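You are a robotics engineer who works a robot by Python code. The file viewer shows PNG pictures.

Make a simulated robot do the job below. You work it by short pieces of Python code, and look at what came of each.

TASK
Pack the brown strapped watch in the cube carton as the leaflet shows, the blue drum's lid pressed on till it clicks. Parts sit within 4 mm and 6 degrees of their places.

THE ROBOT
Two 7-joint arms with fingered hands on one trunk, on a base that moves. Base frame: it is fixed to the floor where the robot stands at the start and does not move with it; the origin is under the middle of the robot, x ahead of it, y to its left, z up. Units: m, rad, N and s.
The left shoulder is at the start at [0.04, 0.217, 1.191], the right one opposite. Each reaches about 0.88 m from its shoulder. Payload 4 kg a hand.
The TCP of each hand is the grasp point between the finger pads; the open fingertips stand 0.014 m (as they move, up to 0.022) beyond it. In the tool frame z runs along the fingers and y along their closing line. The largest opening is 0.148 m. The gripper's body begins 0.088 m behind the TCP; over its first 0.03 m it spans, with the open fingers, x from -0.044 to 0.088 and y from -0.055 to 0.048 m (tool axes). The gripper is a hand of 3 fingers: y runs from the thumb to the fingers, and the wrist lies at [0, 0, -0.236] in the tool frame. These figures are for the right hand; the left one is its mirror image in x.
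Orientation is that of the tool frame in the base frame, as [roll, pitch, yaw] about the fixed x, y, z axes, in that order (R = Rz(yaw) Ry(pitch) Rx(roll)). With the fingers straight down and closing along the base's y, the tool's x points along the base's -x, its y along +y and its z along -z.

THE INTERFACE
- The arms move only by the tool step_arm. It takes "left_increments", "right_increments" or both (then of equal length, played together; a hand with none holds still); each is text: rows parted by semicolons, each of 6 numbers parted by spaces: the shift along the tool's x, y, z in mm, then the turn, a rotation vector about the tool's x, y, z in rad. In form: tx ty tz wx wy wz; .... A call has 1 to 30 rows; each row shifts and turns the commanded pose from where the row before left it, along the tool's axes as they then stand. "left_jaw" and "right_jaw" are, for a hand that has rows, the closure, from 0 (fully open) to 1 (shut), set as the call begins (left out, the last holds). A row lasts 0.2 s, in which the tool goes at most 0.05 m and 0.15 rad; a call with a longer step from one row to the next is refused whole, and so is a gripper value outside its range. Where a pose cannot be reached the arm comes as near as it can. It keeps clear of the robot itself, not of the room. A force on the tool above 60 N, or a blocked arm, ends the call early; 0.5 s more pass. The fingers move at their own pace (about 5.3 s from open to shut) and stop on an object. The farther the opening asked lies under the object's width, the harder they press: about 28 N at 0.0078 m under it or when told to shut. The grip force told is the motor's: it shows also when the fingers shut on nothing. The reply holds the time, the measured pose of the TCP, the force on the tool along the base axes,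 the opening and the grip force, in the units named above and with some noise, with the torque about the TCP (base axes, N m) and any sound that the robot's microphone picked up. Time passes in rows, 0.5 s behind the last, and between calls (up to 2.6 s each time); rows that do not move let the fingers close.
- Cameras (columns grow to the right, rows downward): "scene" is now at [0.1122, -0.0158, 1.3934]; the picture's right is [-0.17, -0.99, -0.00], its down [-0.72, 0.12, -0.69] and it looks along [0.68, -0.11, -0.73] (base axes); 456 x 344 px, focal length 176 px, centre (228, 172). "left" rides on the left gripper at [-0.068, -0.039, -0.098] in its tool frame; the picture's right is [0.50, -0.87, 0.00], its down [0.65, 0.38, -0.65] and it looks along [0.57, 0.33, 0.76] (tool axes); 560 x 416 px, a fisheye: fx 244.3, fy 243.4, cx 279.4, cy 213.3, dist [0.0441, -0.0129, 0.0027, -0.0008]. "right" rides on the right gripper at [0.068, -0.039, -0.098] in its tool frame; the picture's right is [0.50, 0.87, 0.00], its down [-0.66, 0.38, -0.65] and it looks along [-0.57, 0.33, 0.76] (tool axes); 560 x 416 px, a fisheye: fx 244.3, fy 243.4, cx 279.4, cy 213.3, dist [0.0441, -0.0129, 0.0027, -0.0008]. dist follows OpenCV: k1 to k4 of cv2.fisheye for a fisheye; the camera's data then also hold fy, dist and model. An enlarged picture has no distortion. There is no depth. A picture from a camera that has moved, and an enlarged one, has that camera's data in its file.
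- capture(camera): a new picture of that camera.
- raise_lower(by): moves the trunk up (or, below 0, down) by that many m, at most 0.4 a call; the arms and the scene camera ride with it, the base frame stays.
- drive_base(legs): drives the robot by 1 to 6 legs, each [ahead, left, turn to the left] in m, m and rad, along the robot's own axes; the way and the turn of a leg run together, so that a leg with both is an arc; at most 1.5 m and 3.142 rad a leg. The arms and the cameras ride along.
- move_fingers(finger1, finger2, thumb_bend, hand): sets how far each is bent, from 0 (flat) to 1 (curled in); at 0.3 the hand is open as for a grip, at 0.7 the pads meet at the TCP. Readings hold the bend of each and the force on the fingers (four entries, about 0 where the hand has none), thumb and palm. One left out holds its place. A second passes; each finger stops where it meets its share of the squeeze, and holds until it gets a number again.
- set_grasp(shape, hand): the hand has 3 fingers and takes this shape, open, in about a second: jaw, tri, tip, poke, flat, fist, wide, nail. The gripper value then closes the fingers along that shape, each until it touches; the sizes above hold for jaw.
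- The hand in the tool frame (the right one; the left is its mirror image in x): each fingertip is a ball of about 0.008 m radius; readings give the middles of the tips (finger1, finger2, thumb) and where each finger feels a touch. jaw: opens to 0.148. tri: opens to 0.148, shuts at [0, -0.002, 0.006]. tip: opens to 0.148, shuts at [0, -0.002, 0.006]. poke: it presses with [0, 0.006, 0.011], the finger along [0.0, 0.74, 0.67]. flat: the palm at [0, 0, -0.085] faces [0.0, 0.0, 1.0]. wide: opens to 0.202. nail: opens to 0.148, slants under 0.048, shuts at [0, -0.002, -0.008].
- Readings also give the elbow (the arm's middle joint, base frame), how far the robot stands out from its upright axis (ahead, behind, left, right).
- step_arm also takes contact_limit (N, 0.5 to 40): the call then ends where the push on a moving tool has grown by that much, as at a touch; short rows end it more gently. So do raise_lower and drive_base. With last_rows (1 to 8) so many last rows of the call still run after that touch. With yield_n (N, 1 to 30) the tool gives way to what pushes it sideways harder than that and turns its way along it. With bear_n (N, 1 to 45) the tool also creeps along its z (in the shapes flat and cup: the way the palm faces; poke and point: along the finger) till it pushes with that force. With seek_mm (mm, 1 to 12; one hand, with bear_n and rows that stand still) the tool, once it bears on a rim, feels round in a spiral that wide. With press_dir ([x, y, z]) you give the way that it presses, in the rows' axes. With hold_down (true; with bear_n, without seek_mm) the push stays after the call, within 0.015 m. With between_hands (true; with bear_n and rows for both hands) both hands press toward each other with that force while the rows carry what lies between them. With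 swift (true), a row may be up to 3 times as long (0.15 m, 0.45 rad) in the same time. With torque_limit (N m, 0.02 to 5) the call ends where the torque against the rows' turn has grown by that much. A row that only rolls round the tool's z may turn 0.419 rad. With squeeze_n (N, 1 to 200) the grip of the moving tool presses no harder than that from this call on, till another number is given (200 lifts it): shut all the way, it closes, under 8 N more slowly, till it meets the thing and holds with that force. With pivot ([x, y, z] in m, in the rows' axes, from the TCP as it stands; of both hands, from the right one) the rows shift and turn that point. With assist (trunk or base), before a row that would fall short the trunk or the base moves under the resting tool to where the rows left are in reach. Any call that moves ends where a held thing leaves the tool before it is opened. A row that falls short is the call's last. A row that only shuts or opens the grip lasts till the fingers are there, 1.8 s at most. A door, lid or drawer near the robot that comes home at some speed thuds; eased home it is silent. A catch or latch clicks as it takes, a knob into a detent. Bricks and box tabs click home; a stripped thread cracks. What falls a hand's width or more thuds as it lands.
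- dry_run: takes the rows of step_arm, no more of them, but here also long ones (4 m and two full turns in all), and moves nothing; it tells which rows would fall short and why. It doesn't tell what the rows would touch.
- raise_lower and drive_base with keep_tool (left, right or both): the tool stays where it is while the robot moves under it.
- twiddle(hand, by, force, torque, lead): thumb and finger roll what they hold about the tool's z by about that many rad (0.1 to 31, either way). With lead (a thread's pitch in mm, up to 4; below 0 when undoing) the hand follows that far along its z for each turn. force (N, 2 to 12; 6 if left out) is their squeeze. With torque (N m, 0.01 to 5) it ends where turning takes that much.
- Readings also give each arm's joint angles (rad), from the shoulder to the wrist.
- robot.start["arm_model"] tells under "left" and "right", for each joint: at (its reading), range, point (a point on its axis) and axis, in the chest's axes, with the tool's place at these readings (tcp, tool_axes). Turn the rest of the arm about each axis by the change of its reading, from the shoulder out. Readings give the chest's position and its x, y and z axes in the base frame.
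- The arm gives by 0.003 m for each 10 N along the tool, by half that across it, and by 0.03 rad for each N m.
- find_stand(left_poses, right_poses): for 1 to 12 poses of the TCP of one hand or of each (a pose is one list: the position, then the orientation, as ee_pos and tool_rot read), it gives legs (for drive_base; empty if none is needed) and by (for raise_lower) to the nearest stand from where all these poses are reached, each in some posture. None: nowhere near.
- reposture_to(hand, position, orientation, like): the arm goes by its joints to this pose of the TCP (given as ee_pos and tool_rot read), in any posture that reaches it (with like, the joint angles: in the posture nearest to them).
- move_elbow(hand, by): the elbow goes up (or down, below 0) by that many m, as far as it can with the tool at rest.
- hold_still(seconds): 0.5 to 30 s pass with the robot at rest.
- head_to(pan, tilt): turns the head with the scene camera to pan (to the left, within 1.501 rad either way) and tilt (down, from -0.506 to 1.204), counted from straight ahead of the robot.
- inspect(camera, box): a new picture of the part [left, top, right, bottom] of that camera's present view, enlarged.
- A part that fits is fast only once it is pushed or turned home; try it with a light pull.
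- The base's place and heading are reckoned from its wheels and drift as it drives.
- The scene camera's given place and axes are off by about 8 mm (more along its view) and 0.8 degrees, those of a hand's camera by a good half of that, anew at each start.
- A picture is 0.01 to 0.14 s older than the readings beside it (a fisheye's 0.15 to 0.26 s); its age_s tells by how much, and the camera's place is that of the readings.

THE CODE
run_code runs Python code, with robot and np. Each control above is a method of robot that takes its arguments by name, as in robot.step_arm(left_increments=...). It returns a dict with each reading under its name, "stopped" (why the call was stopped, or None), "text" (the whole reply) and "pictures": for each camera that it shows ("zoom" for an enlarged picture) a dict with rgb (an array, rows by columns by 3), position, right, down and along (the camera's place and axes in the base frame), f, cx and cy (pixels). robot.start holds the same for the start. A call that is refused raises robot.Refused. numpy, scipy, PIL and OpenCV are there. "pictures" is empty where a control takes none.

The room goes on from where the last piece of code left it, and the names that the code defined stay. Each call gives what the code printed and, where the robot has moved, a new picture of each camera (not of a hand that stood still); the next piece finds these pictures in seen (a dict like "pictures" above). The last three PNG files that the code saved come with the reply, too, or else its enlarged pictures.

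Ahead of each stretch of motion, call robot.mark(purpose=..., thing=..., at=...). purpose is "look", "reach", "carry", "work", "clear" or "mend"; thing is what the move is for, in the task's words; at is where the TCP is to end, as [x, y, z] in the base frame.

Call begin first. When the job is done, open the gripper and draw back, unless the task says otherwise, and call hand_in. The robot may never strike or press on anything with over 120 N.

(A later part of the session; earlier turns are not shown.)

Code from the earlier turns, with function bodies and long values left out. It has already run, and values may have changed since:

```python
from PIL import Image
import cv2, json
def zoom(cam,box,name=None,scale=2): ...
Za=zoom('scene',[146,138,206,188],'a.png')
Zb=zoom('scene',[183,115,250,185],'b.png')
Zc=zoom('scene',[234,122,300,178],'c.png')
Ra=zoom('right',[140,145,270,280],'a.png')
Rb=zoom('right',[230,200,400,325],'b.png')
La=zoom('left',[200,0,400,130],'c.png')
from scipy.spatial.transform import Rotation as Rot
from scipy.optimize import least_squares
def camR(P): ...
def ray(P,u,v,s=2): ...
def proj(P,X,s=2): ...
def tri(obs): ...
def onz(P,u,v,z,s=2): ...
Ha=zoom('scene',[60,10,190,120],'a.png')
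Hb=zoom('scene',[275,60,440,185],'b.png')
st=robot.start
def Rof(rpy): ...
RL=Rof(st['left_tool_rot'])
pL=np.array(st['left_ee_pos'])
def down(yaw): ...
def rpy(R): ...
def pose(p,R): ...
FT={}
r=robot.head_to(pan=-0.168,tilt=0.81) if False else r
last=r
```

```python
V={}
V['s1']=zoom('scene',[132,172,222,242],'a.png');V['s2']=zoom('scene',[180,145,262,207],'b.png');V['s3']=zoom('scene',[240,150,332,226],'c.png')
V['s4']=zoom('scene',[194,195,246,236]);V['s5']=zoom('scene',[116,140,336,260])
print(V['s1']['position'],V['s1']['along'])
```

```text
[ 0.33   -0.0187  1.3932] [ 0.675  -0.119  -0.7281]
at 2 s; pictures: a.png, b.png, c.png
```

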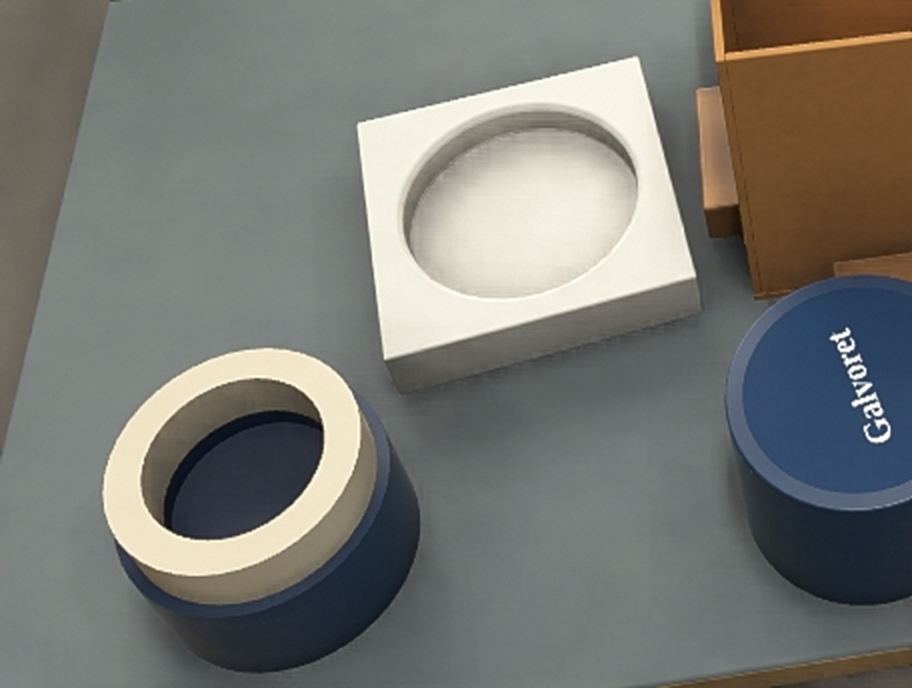

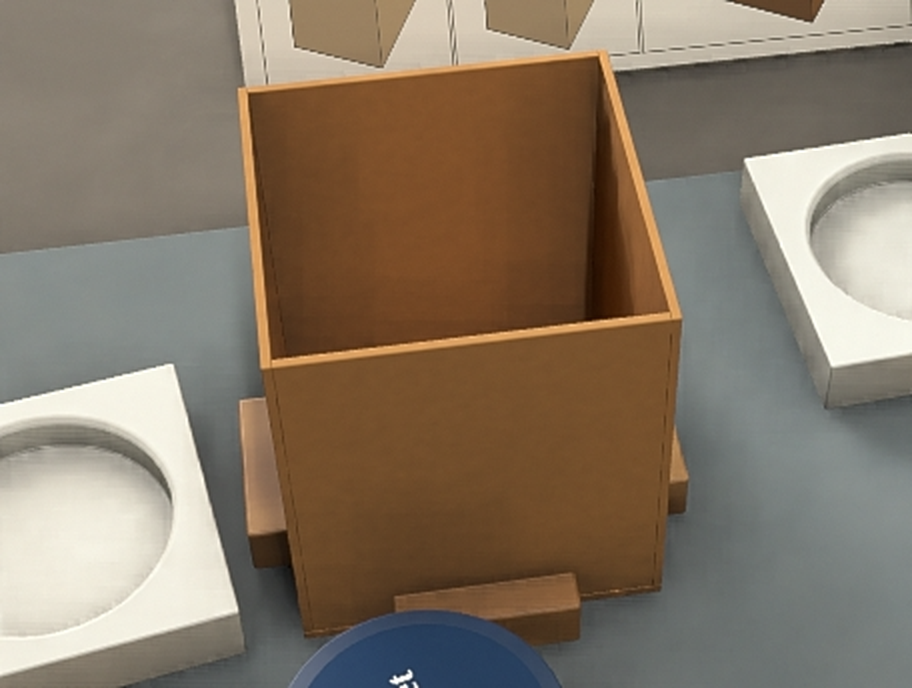

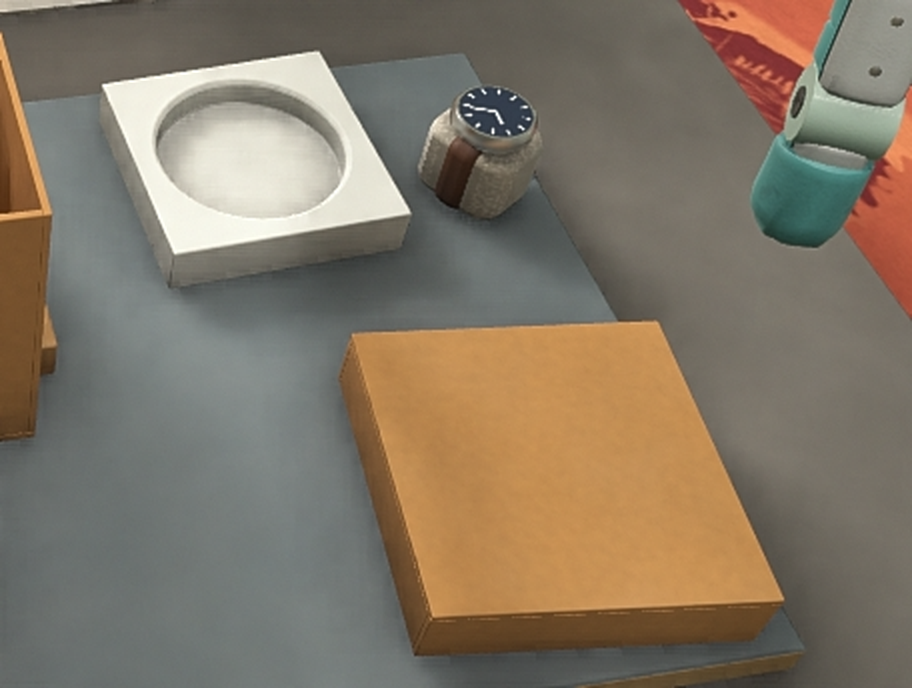

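```python
V['r1']=zoom('right',[165,40,310,230],'a.png');V['r2']=zoom('right',[282,140,415,280],'b.png');V['l1']=zoom('left',[270,0,460,185],'c.png')
V['r3']=zoom('right',[170,140,280,230]);V['l2']=zoom('left',[272,40,364,128]);V['l3']=zoom('left',[336,0,458,110]);V['l4']=zoom('left',[280,122,340,182])
```

```text
at 2 s; pictures: a.png, b.png, c.png
```

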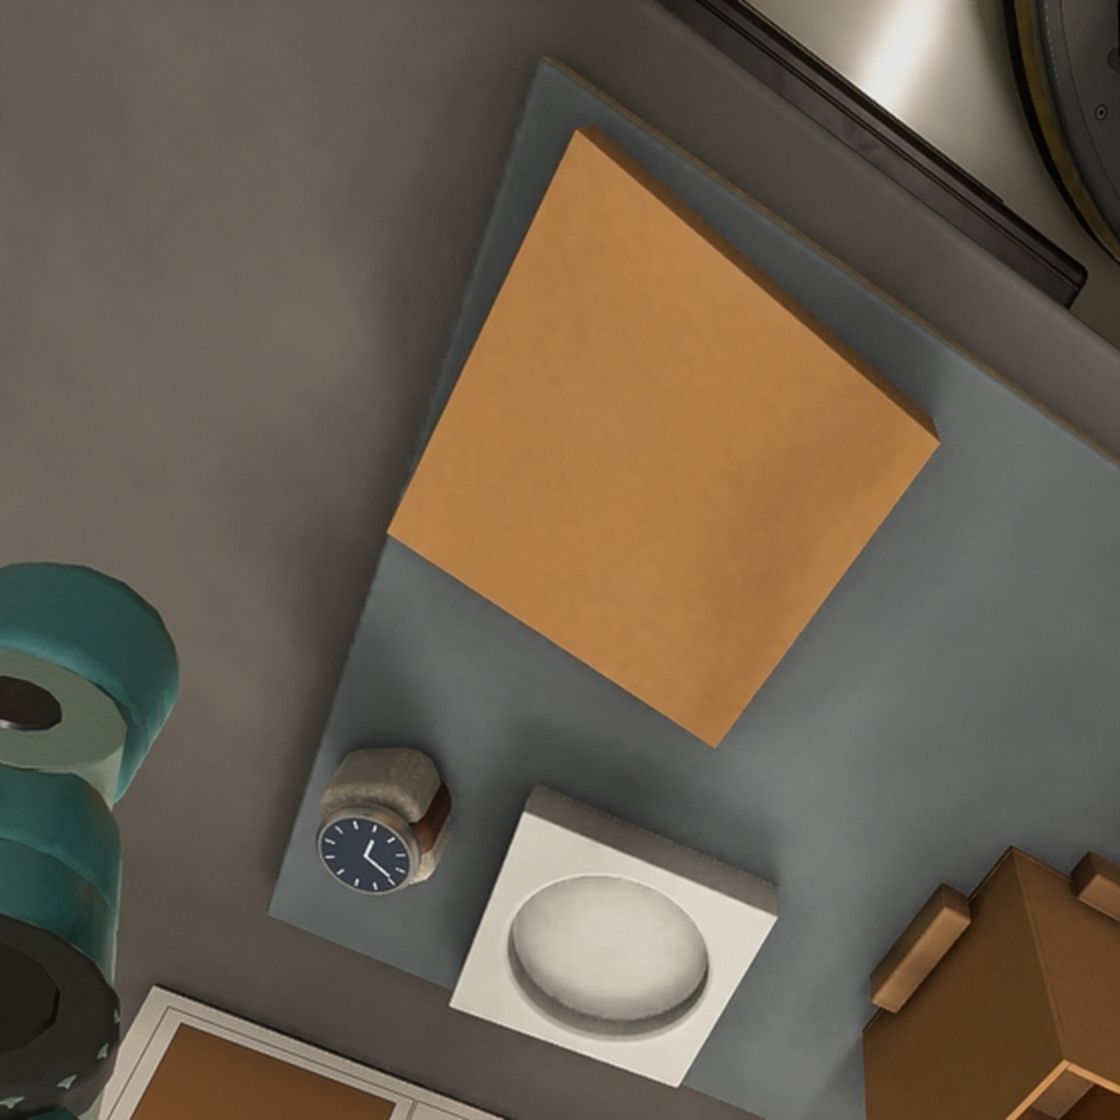

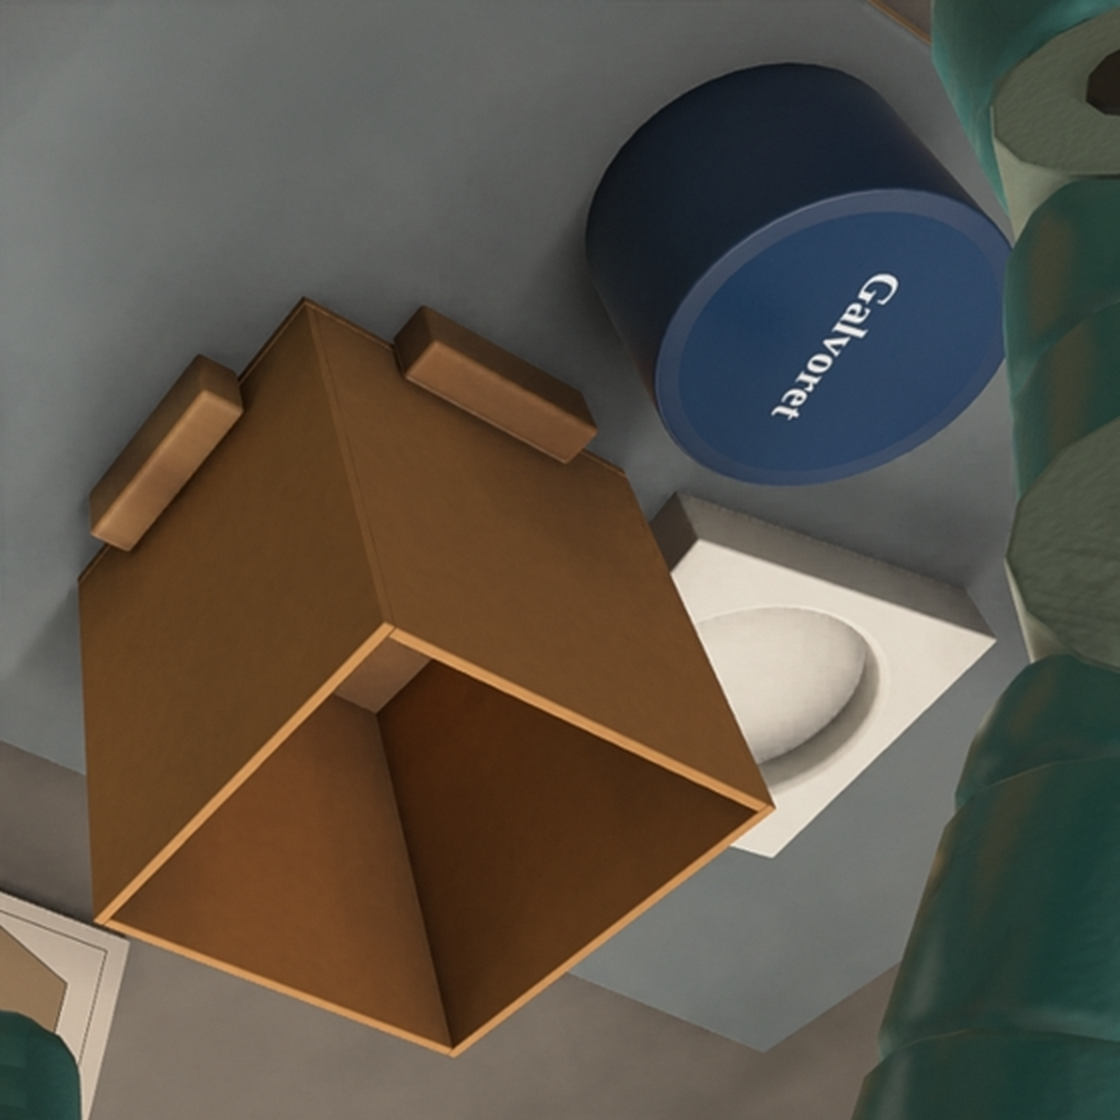

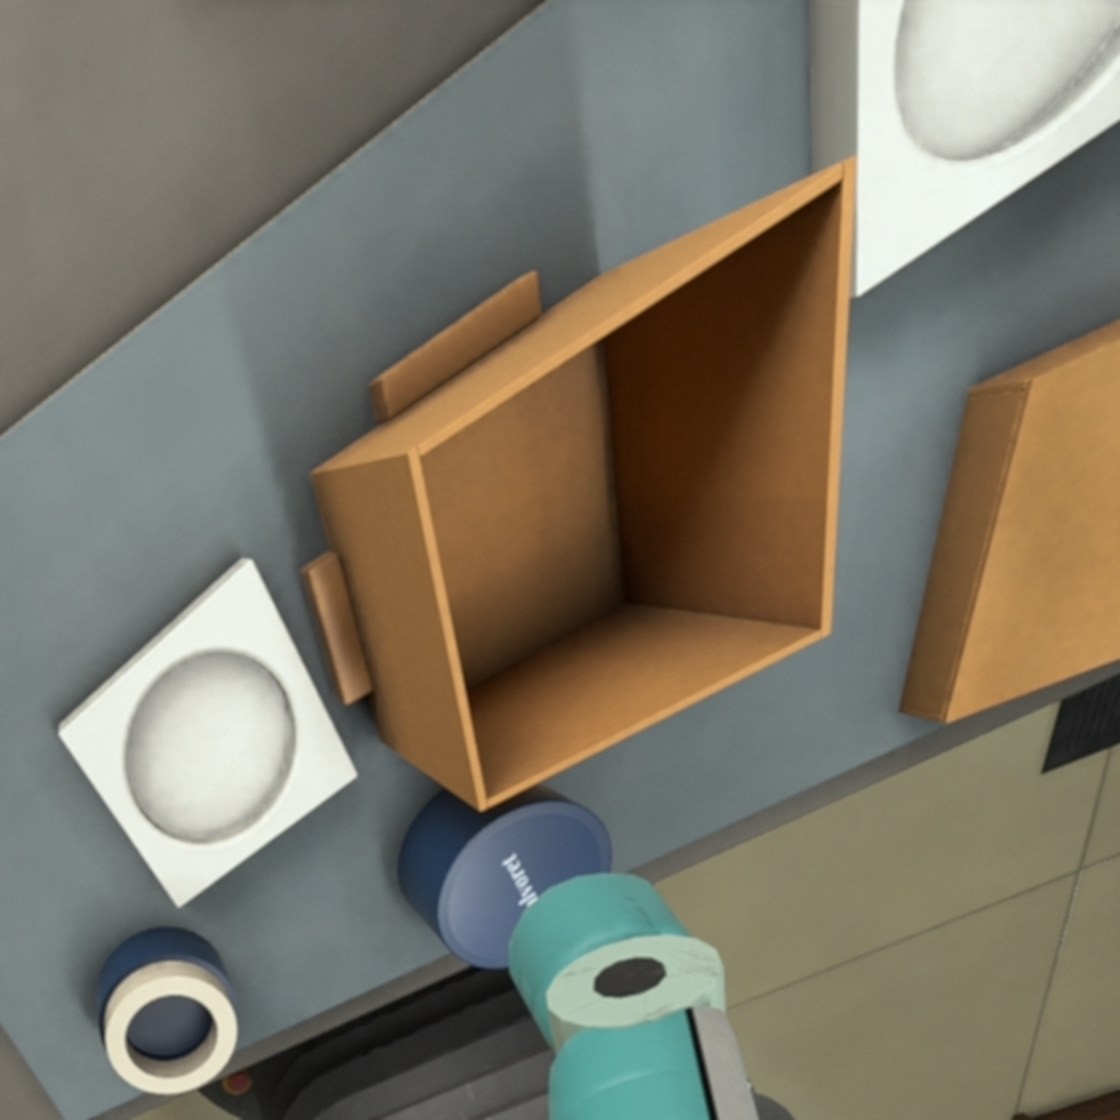

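```python
FM={'right':[zoom('right',[88,180,148,240]),zoom('right',[403,176,463,236])],'left':[zoom('left',[76,180,136,240]),zoom('left',[410,183,470,243])]}
Image.fromarray(np.vstack([np.hstack([z['rgb'] for z in FM[c]]) for c in ('right','left')])).save('a.png')
Hd=zoom('scene',[70,45,175,120],'b.png');He=zoom('scene',[283,92,383,182],'c.png')
st1=last
```

```text
at 2 s; pictures: a.png, b.png, c.png
```

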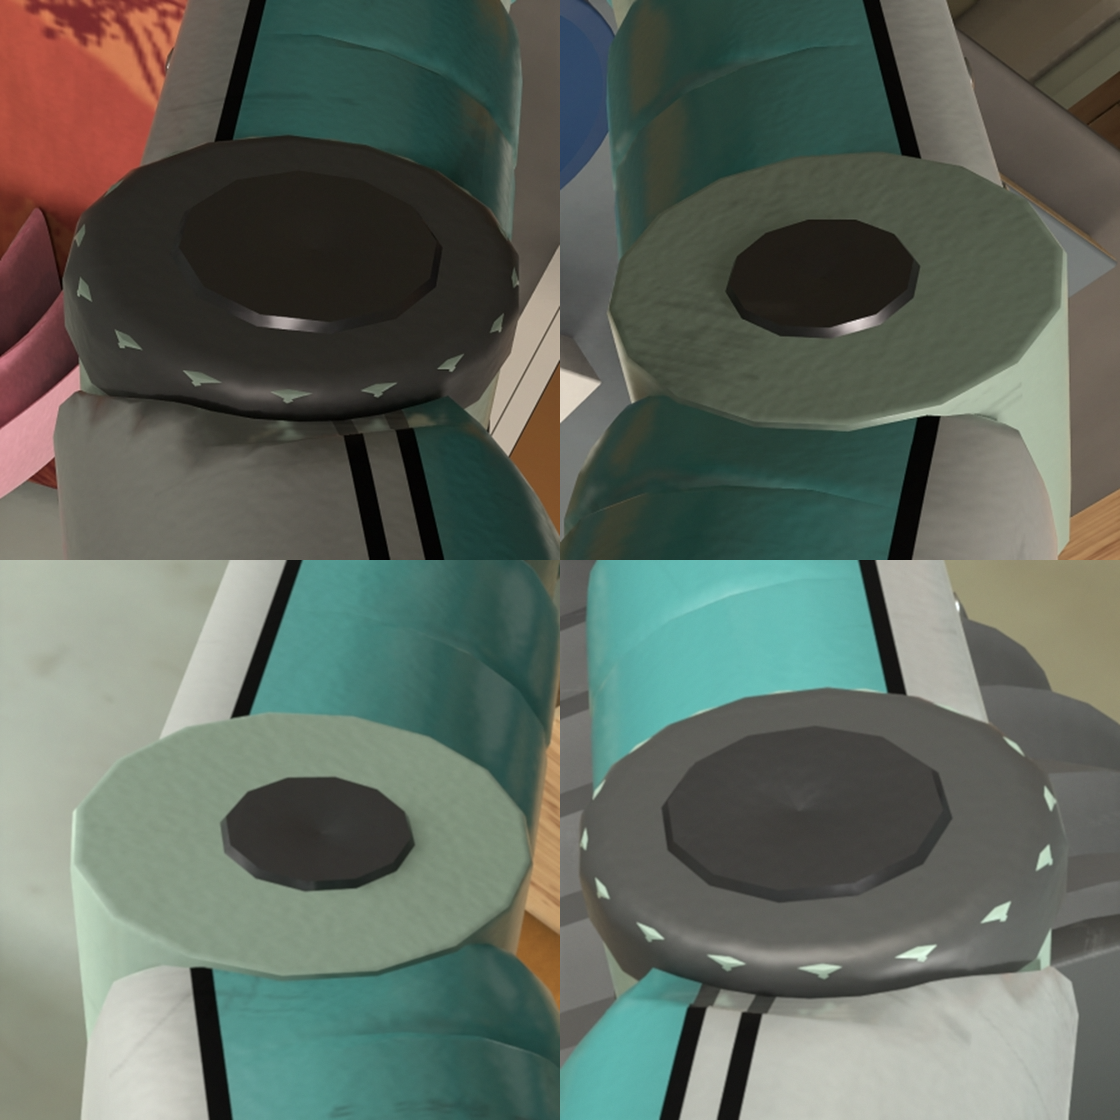

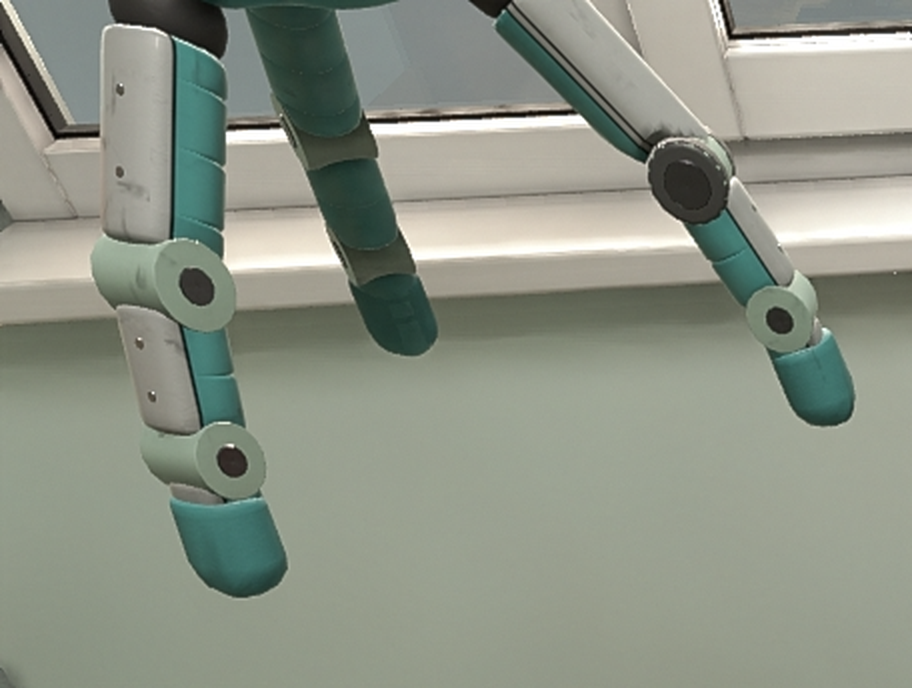

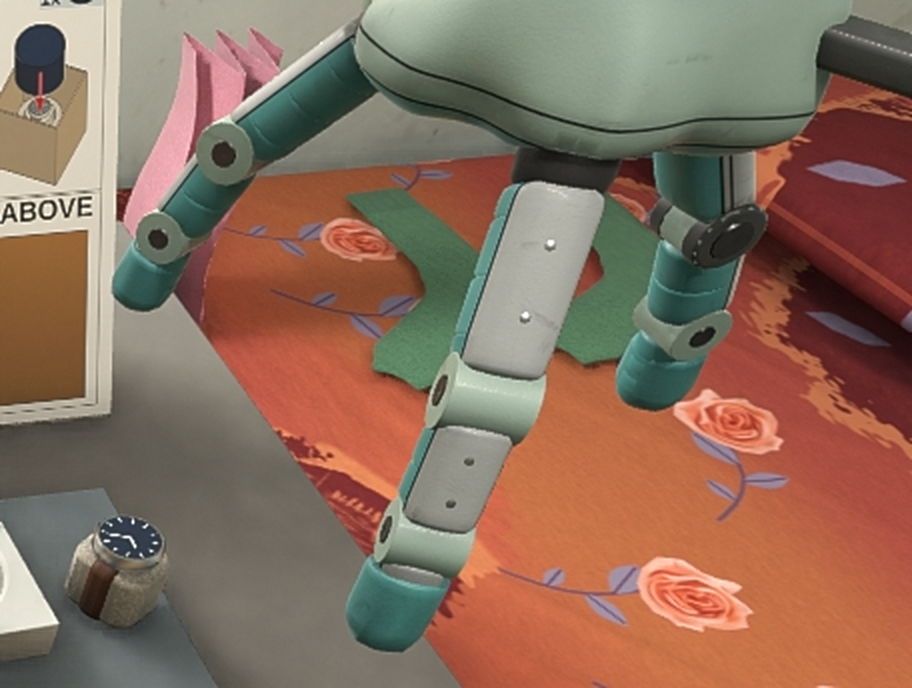

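```python
def tag(Z,cam,stn): Z['cam']=cam;Z['stn']=stn;Z['R']=camR(Z);return Z
for Z in (Za,Zb,Zc,Ha,Hb): tag(Z,'scene',0)
for Z in [Ra,Rb]+FT['right']: tag(Z,'right',0)
for Z in [La]+FT['left']: tag(Z,'left',0)
for k,Z in V.items(): tag(Z,{'s':'scene','r':'right','l':'left'}[k[0]],1)
for Z in (Hd,He): tag(Z,'scene',1)
for c in FM:
    for Z in FM[c]: tag(Z,c,1)
PAR={};SIG={};PRI={}
def addp(k,v,s=None):
    PAR[k]=np.array(v,float);PRI[k]=np.array(v,float);SIG[k]=np.ones(len(v))*(1.0 if s is None else np.array(s))
addp('scene',[0]*6,[.008,.008,.012,.012,.012,.012]);addp('left',[0]*6,[.004,.004,.006,.007,.007,.007]);addp('right',[0]*6,[.004,.004,.006,.007,.007,.007])
addp('odo',[0,0,0],[.004,.004,.006])
addp('z0',[0.872]);addp('box',[0.738,-0.066,-0.04,0.115,0.115,0.128,0.0025])
addp('f1',[0.723,0.076,0.1,0.104,0.104,0.022,0.04,0.012]);addp('f2',[0.791,-0.243,0.0,0.104,0.104,0.022,0.04,0.012])
addp('clid',[0.61,-0.30,-0.14,0.12,0.12,0.028]);addp('mat',[0.70,-0.066,-0.02,0.33,0.61])
SIG['box'][6]=0.001
def cor(Z,Q=None):
    Q=PAR if Q is None else Q
    e=Q[Z['cam']];R=Z['R'];p=Z['position']+R@e[:3];R=R@Rot.from_rotvec(e[3:]).as_matrix()
    k='n_%s_%s'%(Z['cam'],Z['stn'])
    if k in Q:
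        n=Q[k];p=p+n[:3];R=Rot.from_rotvec(n[3:]).as_matrix()@R
    if Z['stn']==0 and not Z.get('raw'):
        o=Q['odo'];Rz=Rot.from_rotvec([0,0,o[2]]).as_matrix();p=Rz@p+[o[0],o[1],0];R=Rz@R
    return p,R
def C(Z,Q=None):
    p,R=cor(Z,Q);W=dict(Z);W['position']=p;W['right'],W['down'],W['along']=R.T;return W
def pj(Z,X,Q=None,pr=None):
    p,R=cor(Z,Q) if pr is None else pr
    c=(np.atleast_2d(X)-p)@R
    return np.stack([c[:,0]/c[:,2]*Z['f']+Z['cx'],c[:,1]/c[:,2]*Z['f']+Z['cy']],1)
def corner(Q,ob,nm,top):
    q=Q[ob];sx={'n':-1,'f':1}[nm[0]];sy={'r':-1,'l':1}[nm[1]];c,s=np.cos(q[2]),np.sin(q[2]);x,y=sx*q[3]/2,sy*q[4]/2
    return np.array([q[0]+c*x-s*y,q[1]+s*x+c*y,Q['z0'][0]+(q[5] if top else 0)])
OBS=[]
def A(Z,ob,**kw):
    for k,v in kw.items(): OBS.append((Z,ob,k[:2],len(k)==2 and ob!='mat',np.array(v)/2))
A(Zc,'clid',nr=(794,567),nl=(413,581),fl=(352,333),fr=(693,322),nrb=(772,627),nlb=(401,640))
A(Ra,'clid',nr=(445,153),nl=(901,412),fl=(683,686),fr=(265,487),nrb=(479,95),nlb=(912,350))
A(Zc,'f2',fl=(94,105),fr=(344,74),nr=(432,225),nl=(163,264),nlb=(161,309),nrb=(424,273))
A(Ra,'f2',fl=(692,1014),fr=(390,930),nr=(460,738),nl=(790,843),nlb=(799,792),nrb=(483,689))
A(Zc,'mat',nr=(826,639));A(Ra,'mat',nr=(417,37),fr=(161,814));A(Za,'mat',fl=(95,35));A(Rb,'mat',fl=(652,796));A(La,'mat',nl=(205,908))
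A(Zb,'box',nl=(297,205),fr=(548,29),nr=(589,180),nrb=(587,425),fl=(284,49));A(Rb,'box',nl=(502,745),fr=(86,798),nr=(231,654),nrb=(243,373));A(La,'box',nlb=(620,73))
A(Za,'f1',nl=(420,349),fl=(386,134),nr=(770,275),fr=(707,70),nrb=(776,325));A(Rb,'f1',nl=(727,572),fl=(611,692));A(La,'f1',nl=(302,417),nr=(572,104))
A(V['s1'],'f1',fl=(357,124),fr=(637,57),nr=(697,277),nl=(385,361),nrb=(700,311),nlb=(401,393))
A(V['s2'],'box',fl=(238,89),fr=(606,51),nr=(681,319),nl=(261,369),nrb=(661,590),nlb=(304,638))
A(V['s3'],'f2',fl=(102,85),fr=(318,52),nr=(411,214),nl=(174,255),nlb=(170,287),nrb=(402,247))
A(V['s3'],'clid',fl=(352,335),fr=(657,321),nr=(784,601),nl=(432,618),nlb=(417,655),nrb=(756,639))
A(V['s3'],'mat',fr=(464,54),nr=(805,651))
A(V['r1'],'clid',nr=(577,130),nl=(940,442),fl=(717,747),fr=(387,532))
A(V['r1'],'f2',nr=(525,812),nl=(777,917),fl=(678,1087),fr=(450,1005),nrb=(537,785))
A(V['r1'],'mat',fr=(268,914),nr=(541,61))
A(V['r2'],'box',nr=(388,622),nl=(775,807),fl=(454,1057),fr=(94,921),nrb=(305,297),frb=(78,580),nlb=(625,470))
A(V['r2'],'f1',nl=(997,641),fl=(773,857),nr=(700,540),nrb=(678,491));A(V['r2'],'mat',fl=(765,1052))
A(V['l1'],'box',fr=(855,156),nr=(830,634),nl=(481,811),fl=(408,452),flb=(311,473))
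A(V['l1'],'f1',fr=(250,560),nr=(357,775),nl=(179,906),fl=(59,734));A(V['l1'],'f2',nl=(858,296));A(V['l1'],'clid',nl=(947,722),nlb=(901,711))
# knuckle caps: (picture, uv, readings, hand, finger azimuth in tool frame, side, joint)
HUB=[]
def H(Z,uv,rd,hand,az,side,j,s=1):
    Z['raw']=True;HUB.append((Z,np.array(uv)/s,np.array(rd[hand+'_ee_pos']),Rof(rd[hand+'_tool_rot']),np.radians(az),side,j))
H(FT['right'][0],(266,340),st,'right',-90,1,'d');H(FT['right'][1],(264,346),st,'right',30,-1,'d');H(FT['right'][2],(262,372),st,'right',150,0,'d')
H(FT['left'][0],(268,337),st,'left',150,1,'d');H(FT['left'][1],(271,340),st,'left',-90,-1,'d');H(FT['left'][2],(284,370),st,'left',30,0,'d')
H(FM['right'][0],(309,245),st1,'right',-90,1,'t');H(FM['right'][1],(263,274),st1,'right',30,-1,'m')
H(FM['left'][0],(319,269),st1,'left',150,1,'m');H(FM['left'][1],(245,249),st1,'left',-90,-1,'t')
H(Hd,(687,181),st1,'left',-90,1,'t',2);H(Hd,(779,320),st1,'left',-90,1,'d',2);H(Hd,(196,286),st1,'left',30,-1,'m',2);H(Hd,(233,461),st1,'left',30,-1,'d',2)
H(He,(223,154),st1,'right',150,-1,'m',2);H(He,(157,239),st1,'right',150,-1,'d',2);H(He,(732,238),st1,'right',-90,1,'t',2);H(He,(703,336),st1,'right',-90,1,'d',2)
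H(He,(438,391),st1,'right',30,1,'m',2);H(He,(385,530),st1,'right',30,1,'d',2)
addp('hub',[0.077,-0.014,0.009,0.065,-0.045,0.010,0.012],[.01,.01,.003,.01,.01,.003,.003])
def hubres(Q):
    out=[];h=Q['hub']
    for Z,uv,p,R,az,side,j in HUB:
        r_,z_,w_={'d':h[0:3],'m':h[3:6],'t':(h[3],h[4],h[6])}[j]
        X=p+R@np.array([r_*np.cos(az)-side*w_*np.sin(az),r_*np.sin(az)+side*w_*np.cos(az),z_])
        D=(X-Z['position'])@Z['R'][:,2]
        out.append((pj(Z,X,Q)[0]-uv)*D/Z['f']/(0.0006 if Z['cam']=='scene' else 0.0004))
    return np.concatenate(out)
def cornres(Q): return np.concatenate([(pj(Z,corner(Q,ob,nm,t),Q)[0]-uv)/0.7 for Z,ob,nm,t,uv in OBS])
def solve(keys,fns,loss='soft_l1',show=True):
    ix=np.cumsum([0]+[len(PAR[k]) for k in keys])
    def un(x):
        Q=dict(PAR)
        for i,k in enumerate(keys): Q[k]=x[ix[i]:ix[i+1]]
        return Q
    def f(x):
        Q=un(x);return np.concatenate([fn(Q) for fn in fns]+[(Q[k]-PRI[k])/SIG[k] for k in keys])
    s=least_squares(f,np.concatenate([PAR[k] for k in keys]),loss=loss,f_scale=2,x_scale=0.001,max_nfev=25)
    PAR.update(un(s.x));sd=np.sqrt(np.diag(np.linalg.pinv(s.jac.T@s.jac)))
    if show:
        for i,k in enumerate(keys):
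            if not k.startswith('n_'): print(k,PAR[k],'+-',np.round(sd[ix[i]:ix[i+1]]*1000,1))
        print('rms',[round(float(np.sqrt(np.mean(fn(PAR)**2))),2) for fn in fns])
for c in ('scene','left','right'):
    for s_ in (0,1): addp('n_%s_%s'%(c,s_),[0]*6,[.0002]*3+[.0005]*3)
solve(list(PAR),[cornres,hubres]); print(hubres(PAR).reshape(-1,2).T)
```

```text
scene [-0.0003  0.001  -0.0046 -0.0105 -0.0028  0.0028] +- [0.9 2.3 2.3 1.3 1.7 1.1]
left [ 0.0013 -0.0031 -0.0048  0.0021  0.0037 -0.0031] +- [0.4 2.1 2.4 1.5 1.6 1.4]
right [ 0.0037 -0.0009 -0.0099  0.0051 -0.0065  0.0039] +- [0.4 2.1 2.4 1.1 1.2 1.3]
odo [-0.0004 -0.0023  0.0018] +- [0.5 0.7 0.9]
z0 [0.8564] +- [3.3]
box [ 0.7409 -0.0626 -0.0189  0.1178  0.117   0.1337  0.0025] +- [0.5 0.3 1.9 0.3 0.2 0.4 1. ]
f1 [0.7274 0.0776 0.142  0.1083 0.108  0.0225 0.04   0.012 ] +- [   0.6    0.4    2.2    0.3    0.3    0.3 1000.  1000. ]
f2 [ 0.8026 -0.2471  0.0414  0.1077  0.1083  0.0225  0.04    0.012 ] +- [   0.7    0.5    2.4    0.5    0.3    0.3 1000.  1000. ]
clid [ 0.6175 -0.3061 -0.1254  0.1253  0.1255  0.0292] +- [0.5 0.4 1.9 0.4 0.3 0.3]
mat [ 0.7095 -0.0622 -0.0181  0.3263  0.6365] +- [0.6 0.4 1.6 0.7 1. ]
hub [ 0.0785 -0.0159  0.0082  0.0665 -0.0478  0.009   0.0084] +- [0.3 3.2 0.3 0.2 3.2 0.4 0.5]
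rms [0.8, 0.81]
[[ 0.1165  1.3364  0.7421  0.8435 -2.1371  0.4747  0.9058 -1.9034 -0.7903  0.8277  0.4343 -0.455   0.2917 -0.8904  0.2353  0.0887  0.9993  0.6274  0.831
   0.6256]
 [ 0.5329 -1.1457  1.6114  0.1778 -0.2311 -0.5671  1.074   0.108  -0.9045 -0.411   0.6373  0.4238 -0.056   0.0926 -0.2179 -0.7666 -0.1606  0.6798 -0.3075
   0.3799]]
at 2 s; pictures: none, as the robot has not moved
```

```python
from scipy.ndimage import map_coordinates, gaussian_filter
def fitcirc(obs,init):
    # obs: list of (Z,[(u,v)..]) in 2x pixels ; circle level
    def f(q):
        return np.concatenate([[np.hypot(*(onz(C(Z),u,v,q[2])[:2]-q[:2]))-q[3] for u,v in ps] for Z,ps in obs])
    s=least_squares(f,init);return s.x,np.std(s.fun)
print('neck out',fitcirc([(V['s1'],[(104,490),(265,348),(361,430),(195,575)]),(V['l1'],[(103,1025),(165,1093),(237,1025)]),(La,[(187,625),(290,506),(403,650),(305,772)]),(Rb,[(798,622),(860,659),(984,595),(920,555)])],[.6,.15,.92,.035]))
print('neck in',fitcirc([(V['s1'],[(141,480),(260,378),(324,437),(205,539)]),(V['l1'],[(125,1030),(168,1076),(217,1030),(172,994)]),(La,[(220,635),(292,551),(371,650),(303,738)]),(Rb,[(825,618),(868,646),(955,598),(912,571)])],[.6,.15,.92,.025]))
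print('drum bot',fitcirc([(V['s1'],[(420,525),(260,671),(350,640),(400,585),(200,657)]),(V['l1'],[(165,927),(120,948),(210,948)]),(Rb,[(756,497),(868,433),(800,451),(925,447)])],[.6,.15,.86,.04]))
print('lid top',fitcirc([(V['r2'],[(655,390),(790,486),(895,188),(950,420),(750,243)]),(V['s1'],[(726,400),(850,510),(872,275)]),(La,[(710,340),(815,486),(1003,220),(900,68)])],[.6,-.04,.92,.04]))
print('lid bot',fitcirc([(V['r2'],[(586,245),(790,63),(650,120)]),(V['s1'],[(860,605),(780,570)]),(Rb,[(420,330),(530,254),(600,280)])],[.6,-.04,.86,.04]))
print('dial',tri([(C(V['r1']),366,855),(C(V['s3']),497,111),(C(Ra),262,807),(C(Zc),530,116)]))
```

```text
neck out (array([0.6154, 0.1571, 0.9176, 0.0379]), np.float64(0.0008047969278731779))
neck in (array([0.6154, 0.1568, 0.9179, 0.0267]), np.float64(0.0007018473482067355))
drum bot (array([0.6144, 0.1565, 0.8571, 0.0411]), np.float64(0.0006220393318858356))
lid top (array([ 0.603 , -0.033 ,  0.9216,  0.0408]), np.float64(0.0005898915845273063))
lid bot (array([ 0.6026, -0.0339,  0.8565,  0.0407]), np.float64(0.0004568298786385389))
dial (array([ 0.78  , -0.3486,  0.9053]), [np.float64(0.1), np.float64(0.5), np.float64(0.3), np.float64(0.2)])
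at 2 s; pictures: none, as the robot has not moved
```

```python
addp('drum',[0.615,0.157,0.041,0.042,0.038,0.061,0.0267]) # x,y,R,h,Rn,hn,Ri
addp('dlid',[0.603,-0.033,0.041,0.065])
PAR['f1'][6:]=PAR['f2'][6:]=[0.044,0.014]
addp('rfloor',[0.0425])
for o in ('f1','f2','drum','dlid','clid','box'): addp('dz_'+o,[0.])
ACT=['box','f1','f2','drum','dlid','clid','mat']
def rect(q,z,n=14,ins=0):
    c,s=np.cos(q[2]),np.sin(q[2]);a,b=q[3]/2-ins,q[4]/2-ins;t=np.linspace(-.88,.88,n);o=np.ones(n)
    x=np.concatenate([a*o,-a*t,-a*o,a*t]);y=np.concatenate([b*t,b*o,-b*t,-b*o]);tx=np.concatenate([0*o,-o,0*o,o]);ty=np.concatenate([o,0*o,-o,0*o])
    return np.stack([q[0]+c*x-s*y,q[1]+s*x+c*y,z+0*x],1),np.stack([c*tx-s*ty,s*tx+c*ty,0*x],1)
def circ(q,R,z,n=48):
    a=np.arange(n)*2*np.pi/n
    return np.stack([q[0]+R*np.cos(a),q[1]+R*np.sin(a),z+0*a],1),np.stack([-np.sin(a),np.cos(a),0*a],1)
def edges(Q,obs):
    E=[]
    for o in obs:
        q=Q[o];z=Q['z0'][0]+(Q['dz_'+o][0] if o!='mat' else 0)
        if o=='mat': E+=[rect(q,z,20)]
        if o=='box':
            E+=[rect(q,z+q[5]),rect(q,z+q[5],ins=q[6])]
            for nm in ('nl','nr','fl','fr'):
                c=corner(Q,o,nm,0);E+=[(c+np.outer(np.linspace(.1,.9,8),[0,0,q[5]]),np.tile([0,0,1.],(8,1)))]
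        if o in('f1','f2'): E+=[rect(q,z+q[5]),rect(q,z,6),circ(q,Q['rfloor'][0],z+q[5]-q[7]),circ(q,q[6],z+q[5])]
        if o=='clid': E+=[rect(q,z+q[5]),rect(q,z,8)]
        if o=='drum': E+=[circ(q,q[2],z),circ(q,q[4],z+q[3]),circ(q,q[4],z+q[5]),circ(q,q[6],z+q[5])]
        if o=='dlid': E+=[circ(q,q[2],z),circ(q,q[2],z+q[3])]
    return np.concatenate([e[0] for e in E]),np.concatenate([e[1] for e in E])
def inside(Q,X,m=0.0004):
    r=np.zeros(X.shape[:-1],bool)
    for o in ACT:
        if o=='mat': continue
        q=Q[o];z=X[...,2]-Q['z0'][0]-Q['dz_'+o][0];dx=X[...,0]-q[0];dy=X[...,1]-q[1];rr=np.hypot(dx,dy)
        if o in('box','f1','f2','clid'):
            c,s=np.cos(q[2]),np.sin(q[2]);x=abs(c*dx+s*dy);y=abs(-s*dx+c*dy)
            b=(x<q[3]/2-m)&(y<q[4]/2-m)&(z<q[5]-m)&(z>0)
            if o=='box': b&=~((x<q[3]/2-q[6]+m)&(y<q[4]/2-q[6]+m))
            if o[0]=='f': b&=~((rr<q[6]+m)&(z>q[5]-q[7]-m))
        if o=='drum': b=(z>0)&(((rr<q[2]-m)&(z<q[3]-m))|((rr<q[4]-m)&(z<q[5]-m)))
        if o=='dlid': b=(z>0)&(rr<q[2]-m)&(z<q[3]-m)
        r|=b
    return r
def assoc(Z,obs,w=4,thr=4):
    X,T=edges(PAR,obs);p,R=cor(Z);h,wd=Z['rgb'].shape[:2]
    uv=pj(Z,X);ok=((X-p)@R[:,2]>0.01)&(uv[:,0]>w+2)&(uv[:,0]<wd-w-2)&(uv[:,1]>w+2)&(uv[:,1]<h-w-2)
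    ix=np.where(ok)[0];d=p-X[ix];d/=np.linalg.norm(d,axis=1)[:,None]
    ix=ix[~inside(PAR,X[ix,None]+d[:,None]*np.arange(0.0008,0.25,0.0008)[None,:,None]).any(1)]
    if len(ix)==0: return None
    t=pj(Z,X[ix]+T[ix]*1e-4)-uv[ix];t/=np.linalg.norm(t,axis=1)[:,None];n=np.stack([-t[:,1],t[:,0]],1)
    if 'g' not in Z: Z['g']=gaussian_filter(Z['rgb'].astype(float),(0.7,0.7,0))
    s=np.arange(-w-.5,w+.51,.25);P=uv[ix,None,None]+n[:,None,None]*s[None,:,None,None]+t[:,None,None]*np.array([-2,-1,0,1,2.])[None,None,:,None]-0.5
    I=np.stack([map_coordinates(Z['g'][...,c],[P[...,1],P[...,0]],order=1,mode='nearest').mean(2) for c in range(3)],-1)
    G=np.linalg.norm(I[:,4:]-I[:,:-4],axis=-1);s=s[2:-2]
    pk=np.zeros_like(G,bool);pk[:,1:-1]=(G[:,1:-1]>=G[:,2:])&(G[:,1:-1]>G[:,:-2])&(G[:,1:-1]>thr)
    Sc=np.sqrt(G)*pk*np.exp(-(s/w)**2);j=Sc.argmax(1);k=Sc.max(1)>0
    teal=((I[...,1]-I[...,0]>22)&(I[...,1]>=I[...,2]-6)).any(1);k&=~teal
    return dict(Z=Z,ix=ix[k],uv=uv[ix][k]+n[k]*s[j[k],None],n=n[k],all=uv[ix])
def edgefn(As,obs):
    def fn(Q):
        X,_=edges(Q,obs)
        return np.concatenate([((pj(a['Z'],X[a['ix']],Q)-a['uv'])*a['n']).sum(1)/0.6 for a in As])
    return fn
def overlay(Z,obs,s=2):
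    a=assoc(Z,obs,1);im=cv2.resize(Z['rgb'],None,fx=s,fy=s,interpolation=cv2.INTER_CUBIC)
    if a:
        for u,v in a['all']*s: cv2.circle(im,(int(u),int(v)),2 if s>1 else 1,(255,0,0),-1)
    return im
ZS=[Za,Zb,Zc,Ra,Rb,La]+list(V.values())
base_keys=[k for k in PAR if not k.startswith('dz_')]
for w in (5,3,2):
    As=[a for a in (assoc(Z,ACT,w) for Z in ZS) if a]
    fn0=edgefn(As,list(ACT));solve(base_keys,[cornres,hubres,fn0],loss='cauchy',show=w==2)
for n,k in zip('abc',('s1','r3','l2')): Image.fromarray(overlay(V[k],ACT)).save(n+'.png')
```

```text
scene [-0.0014 -0.0003 -0.0061 -0.0102 -0.0013  0.0037] +- [0.5 2.4 2.5 0.5 1.  0.9]
left [ 0.0016 -0.002  -0.0055  0.0041  0.0028 -0.0041] +- [0.3 2.3 2.6 0.7 0.9 1. ]
right [ 0.0038 -0.0011 -0.0109  0.0033 -0.0065  0.0028] +- [0.4 2.3 2.6 0.7 1.  1.1]
odo [-0.0001 -0.0018  0.0006] +- [0.3 0.4 0.5]
z0 [0.8574] +- [3.5]
box [ 0.7418 -0.0629 -0.0182  0.1179  0.1179  0.1348  0.0029] +- [0.3 0.2 1.2 0.1 0.1 0.1 0. ]
f1 [0.7287 0.0774 0.1396 0.1087 0.1089 0.0229 0.0427 0.0126] +- [0.3 0.2 1.3 0.1 0.1 0.1 0.  0.1]
f2 [ 0.8039 -0.2476  0.0388  0.109   0.1089  0.0231  0.044   0.0133] +- [0.4 0.3 1.4 0.1 0.1 0.1 0.1 0.1]
clid [ 0.6181 -0.3064 -0.1276  0.126   0.1259  0.0297] +- [0.4 0.3 1.3 0.1 0.1 0.1]
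mat [ 0.7119 -0.0625 -0.02    0.3283  0.638 ] +- [0.3 0.2 1.2 0.3 0.5]
hub [ 0.0782 -0.0178  0.0087  0.0667 -0.05    0.0099  0.0076] +- [0.3 3.5 0.4 0.2 3.5 0.5 0.8]
drum [0.6159 0.1566 0.0414 0.0421 0.0376 0.0621 0.0268] +- [0.3 0.2 0.  0.1 0.  0.1 0. ]
dlid [ 0.6039 -0.0334  0.0412  0.0659] +- [0.3 0.2 0.  0.1]
rfloor [0.0424] +- [0.1]
rms [1.1, 1.48, 0.72]
at 2 s; pictures: a.png, b.png, c.png
```

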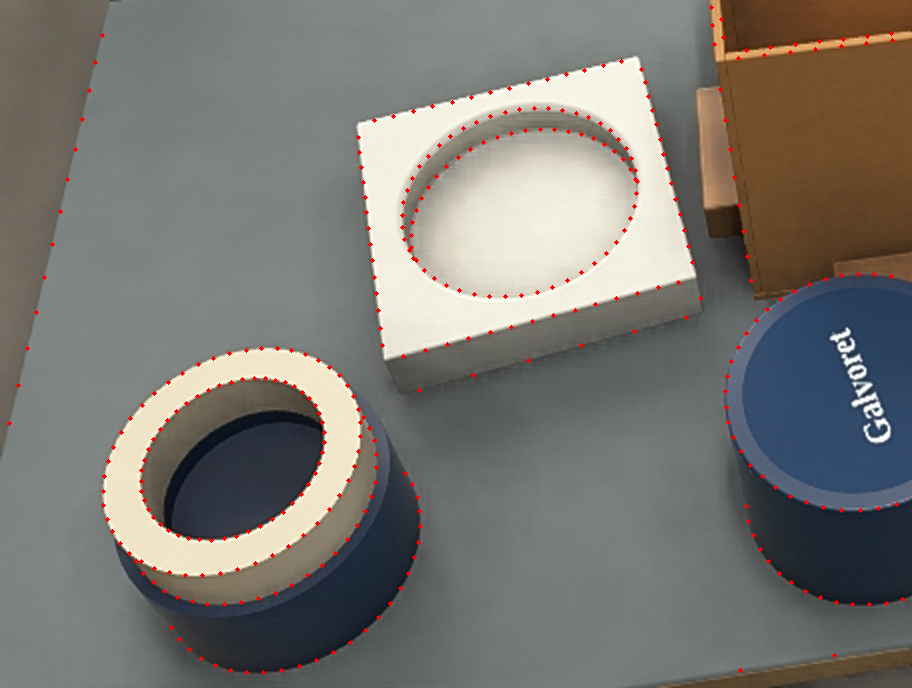

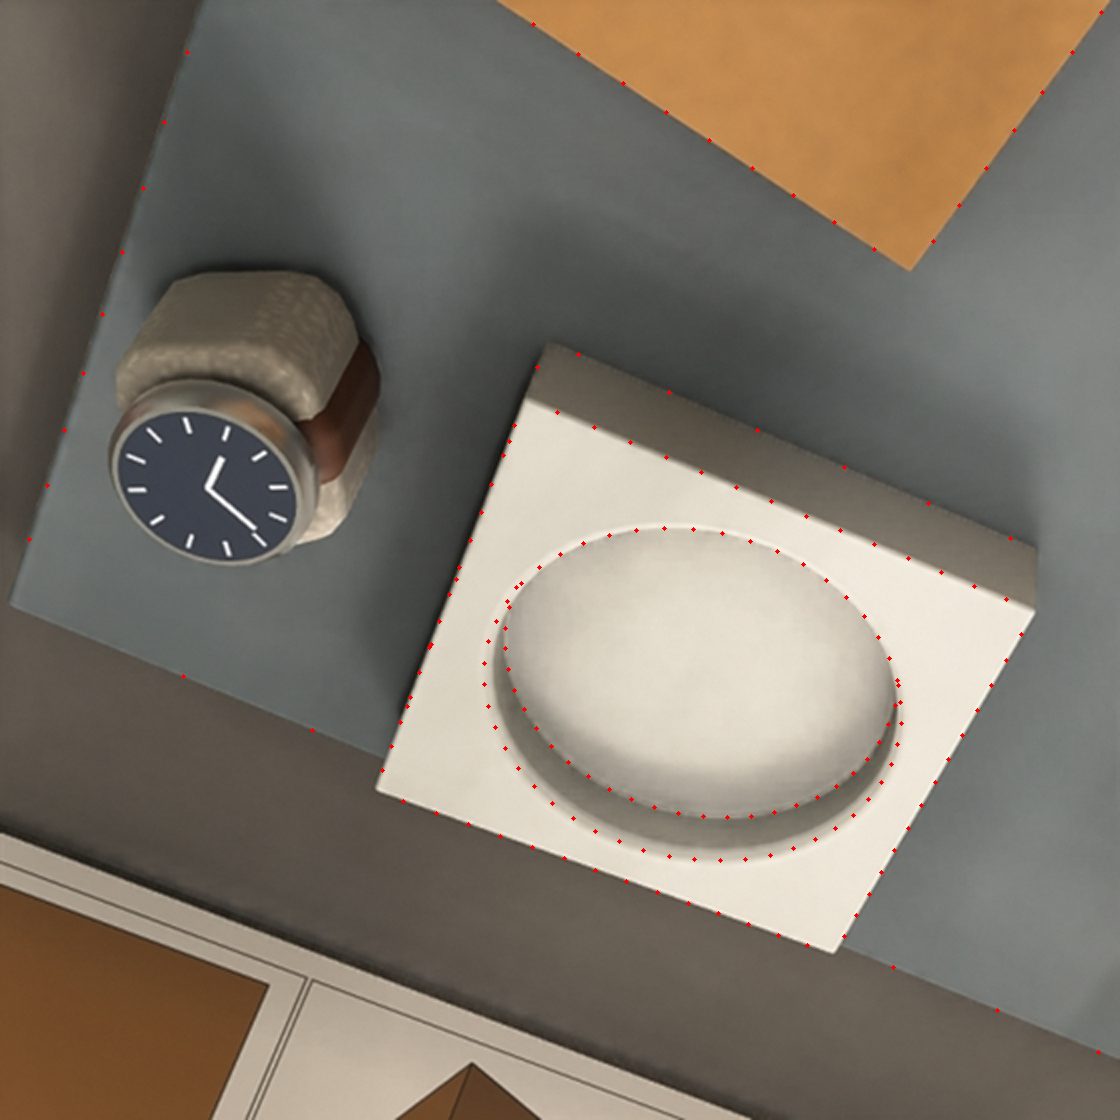

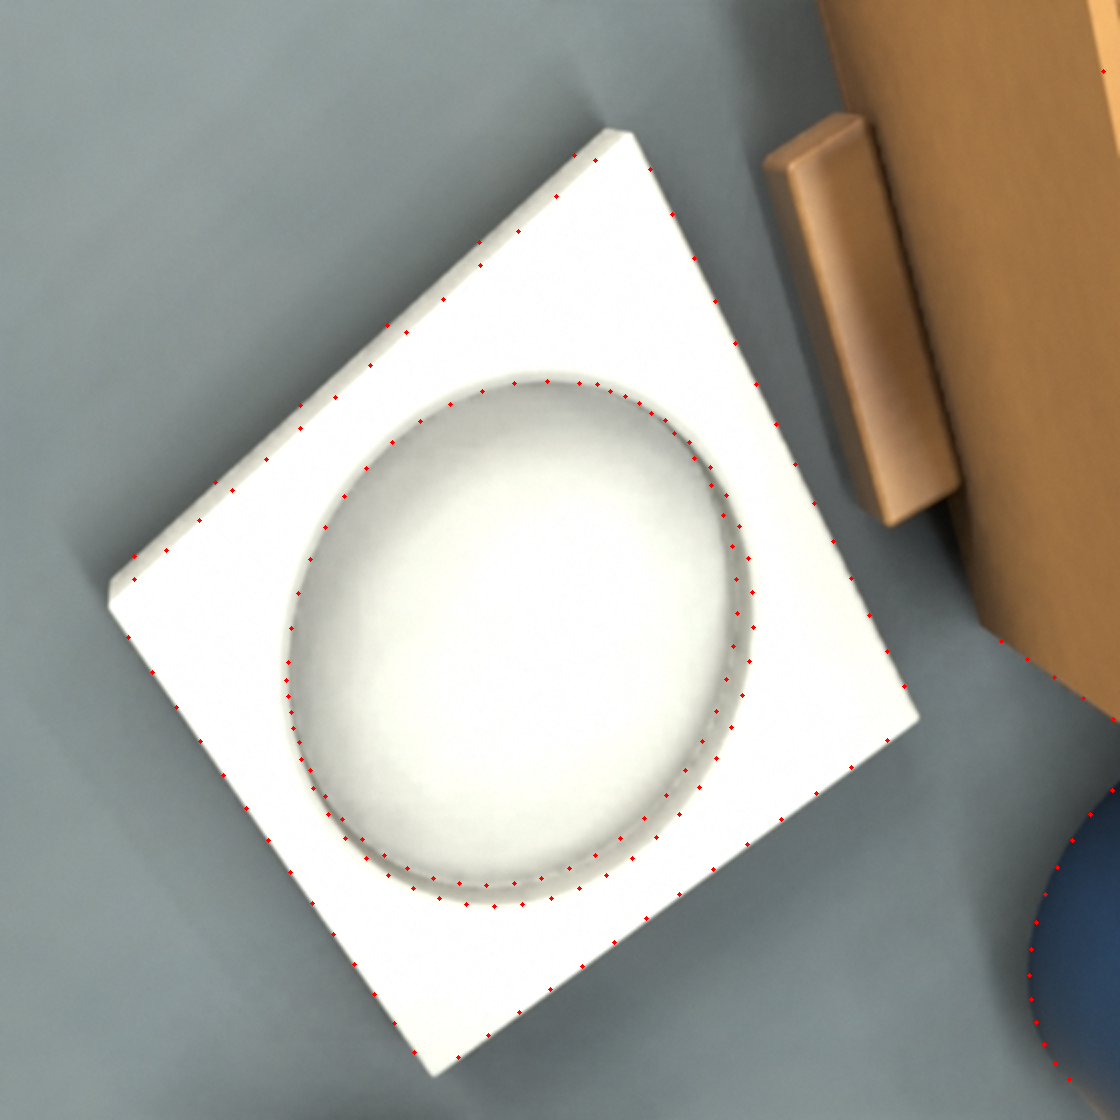

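```python
Hf=zoom('scene',[95,0,155,50],'a.png');Hg=zoom('scene',[365,65,445,130],'b.png');tag(Hf,'scene',1);tag(Hg,'scene',1)
def onplane_tool(Z,uv,rd,hand,az,off=0):
    R=Rof(rd[hand+'_tool_rot']);p=np.array(rd[hand+'_ee_pos']);o,d=ray(C(Z),*uv);o=R.T@(o-p);d=R.T@d;a=np.radians(az)
    n=np.array([-np.sin(a),np.cos(a),0]);X=o+d*(off-n@o)/(n@d);return np.array([X@[np.cos(a),np.sin(a),0],X[2]])
for uv in [(452,68),(500,58),(528,98),(495,78),(477,68)]: print('L',uv,onplane_tool(Ha,uv,st,'left',-150))
for uv in [(590,225),(712,268),(710,290),(742,322),(875,285)]: print('R',uv,onplane_tool(Hb,uv,st,'right',-30),onplane_tool(Hb,uv,st,'right',-30,0.005),onplane_tool(Hb,uv,st,'right',-30,0.012))
for uv in [(496,140),(490,158),(465,180),(515,178),(608,300),(641,325),(699,425),(727,490),(706,511)]: print('thumb',uv,onplane_tool(Ha,uv,st,'left',-90))
for uv in [(828,426),(855,395),(790,405)]: print('thumb tip',uv,onplane_tool(Hd,uv,st1,'left',-90))
print('f2 tip',onplane_tool(He,(135,310),st1,'right',150))
```

```text
L (452, 68) [ 0.0636 -0.1113]
L (500, 58) [ 0.0861 -0.1115]
L (528, 98) [ 0.0936 -0.1001]
L (495, 78) [ 0.081  -0.1069]
L (477, 68) [ 0.0744 -0.1102]
R (590, 225) [ 0.0462 -0.11  ] [ 0.0469 -0.1117] [ 0.0479 -0.1142]
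R (712, 268) [ 0.0757 -0.1091] [ 0.076  -0.1109] [ 0.0764 -0.1134]
R (710, 290) [ 0.0784 -0.104 ] [ 0.0787 -0.1059] [ 0.0791 -0.1085]
R (742, 322) [ 0.0886 -0.0993] [ 0.0887 -0.1012] [ 0.0889 -0.1039]
R (875, 285) [ 0.1047 -0.1163] [ 0.1046 -0.118 ] [ 0.1045 -0.1204]
thumb (496, 140) [ 0.0517 -0.1006]
thumb (490, 158) [ 0.0483 -0.0964]
thumb (465, 180) [ 0.039  -0.0913]
thumb (515, 178) [ 0.0537 -0.0913]
thumb (608, 300) [ 0.0706 -0.0582]
thumb (641, 325) [ 0.0789 -0.0505]
thumb (699, 425) [ 0.0895 -0.0184]
thumb (727, 490) [0.0936 0.0046]
thumb (706, 511) [0.0841 0.0117]
thumb tip (828, 426) [0.0828 0.0118]
thumb tip (855, 395) [0.0918 0.0042]
thumb tip (790, 405) [0.0744 0.0056]
f2 tip [0.0833 0.0132]
at 2 s; pictures: a.png, b.png
```

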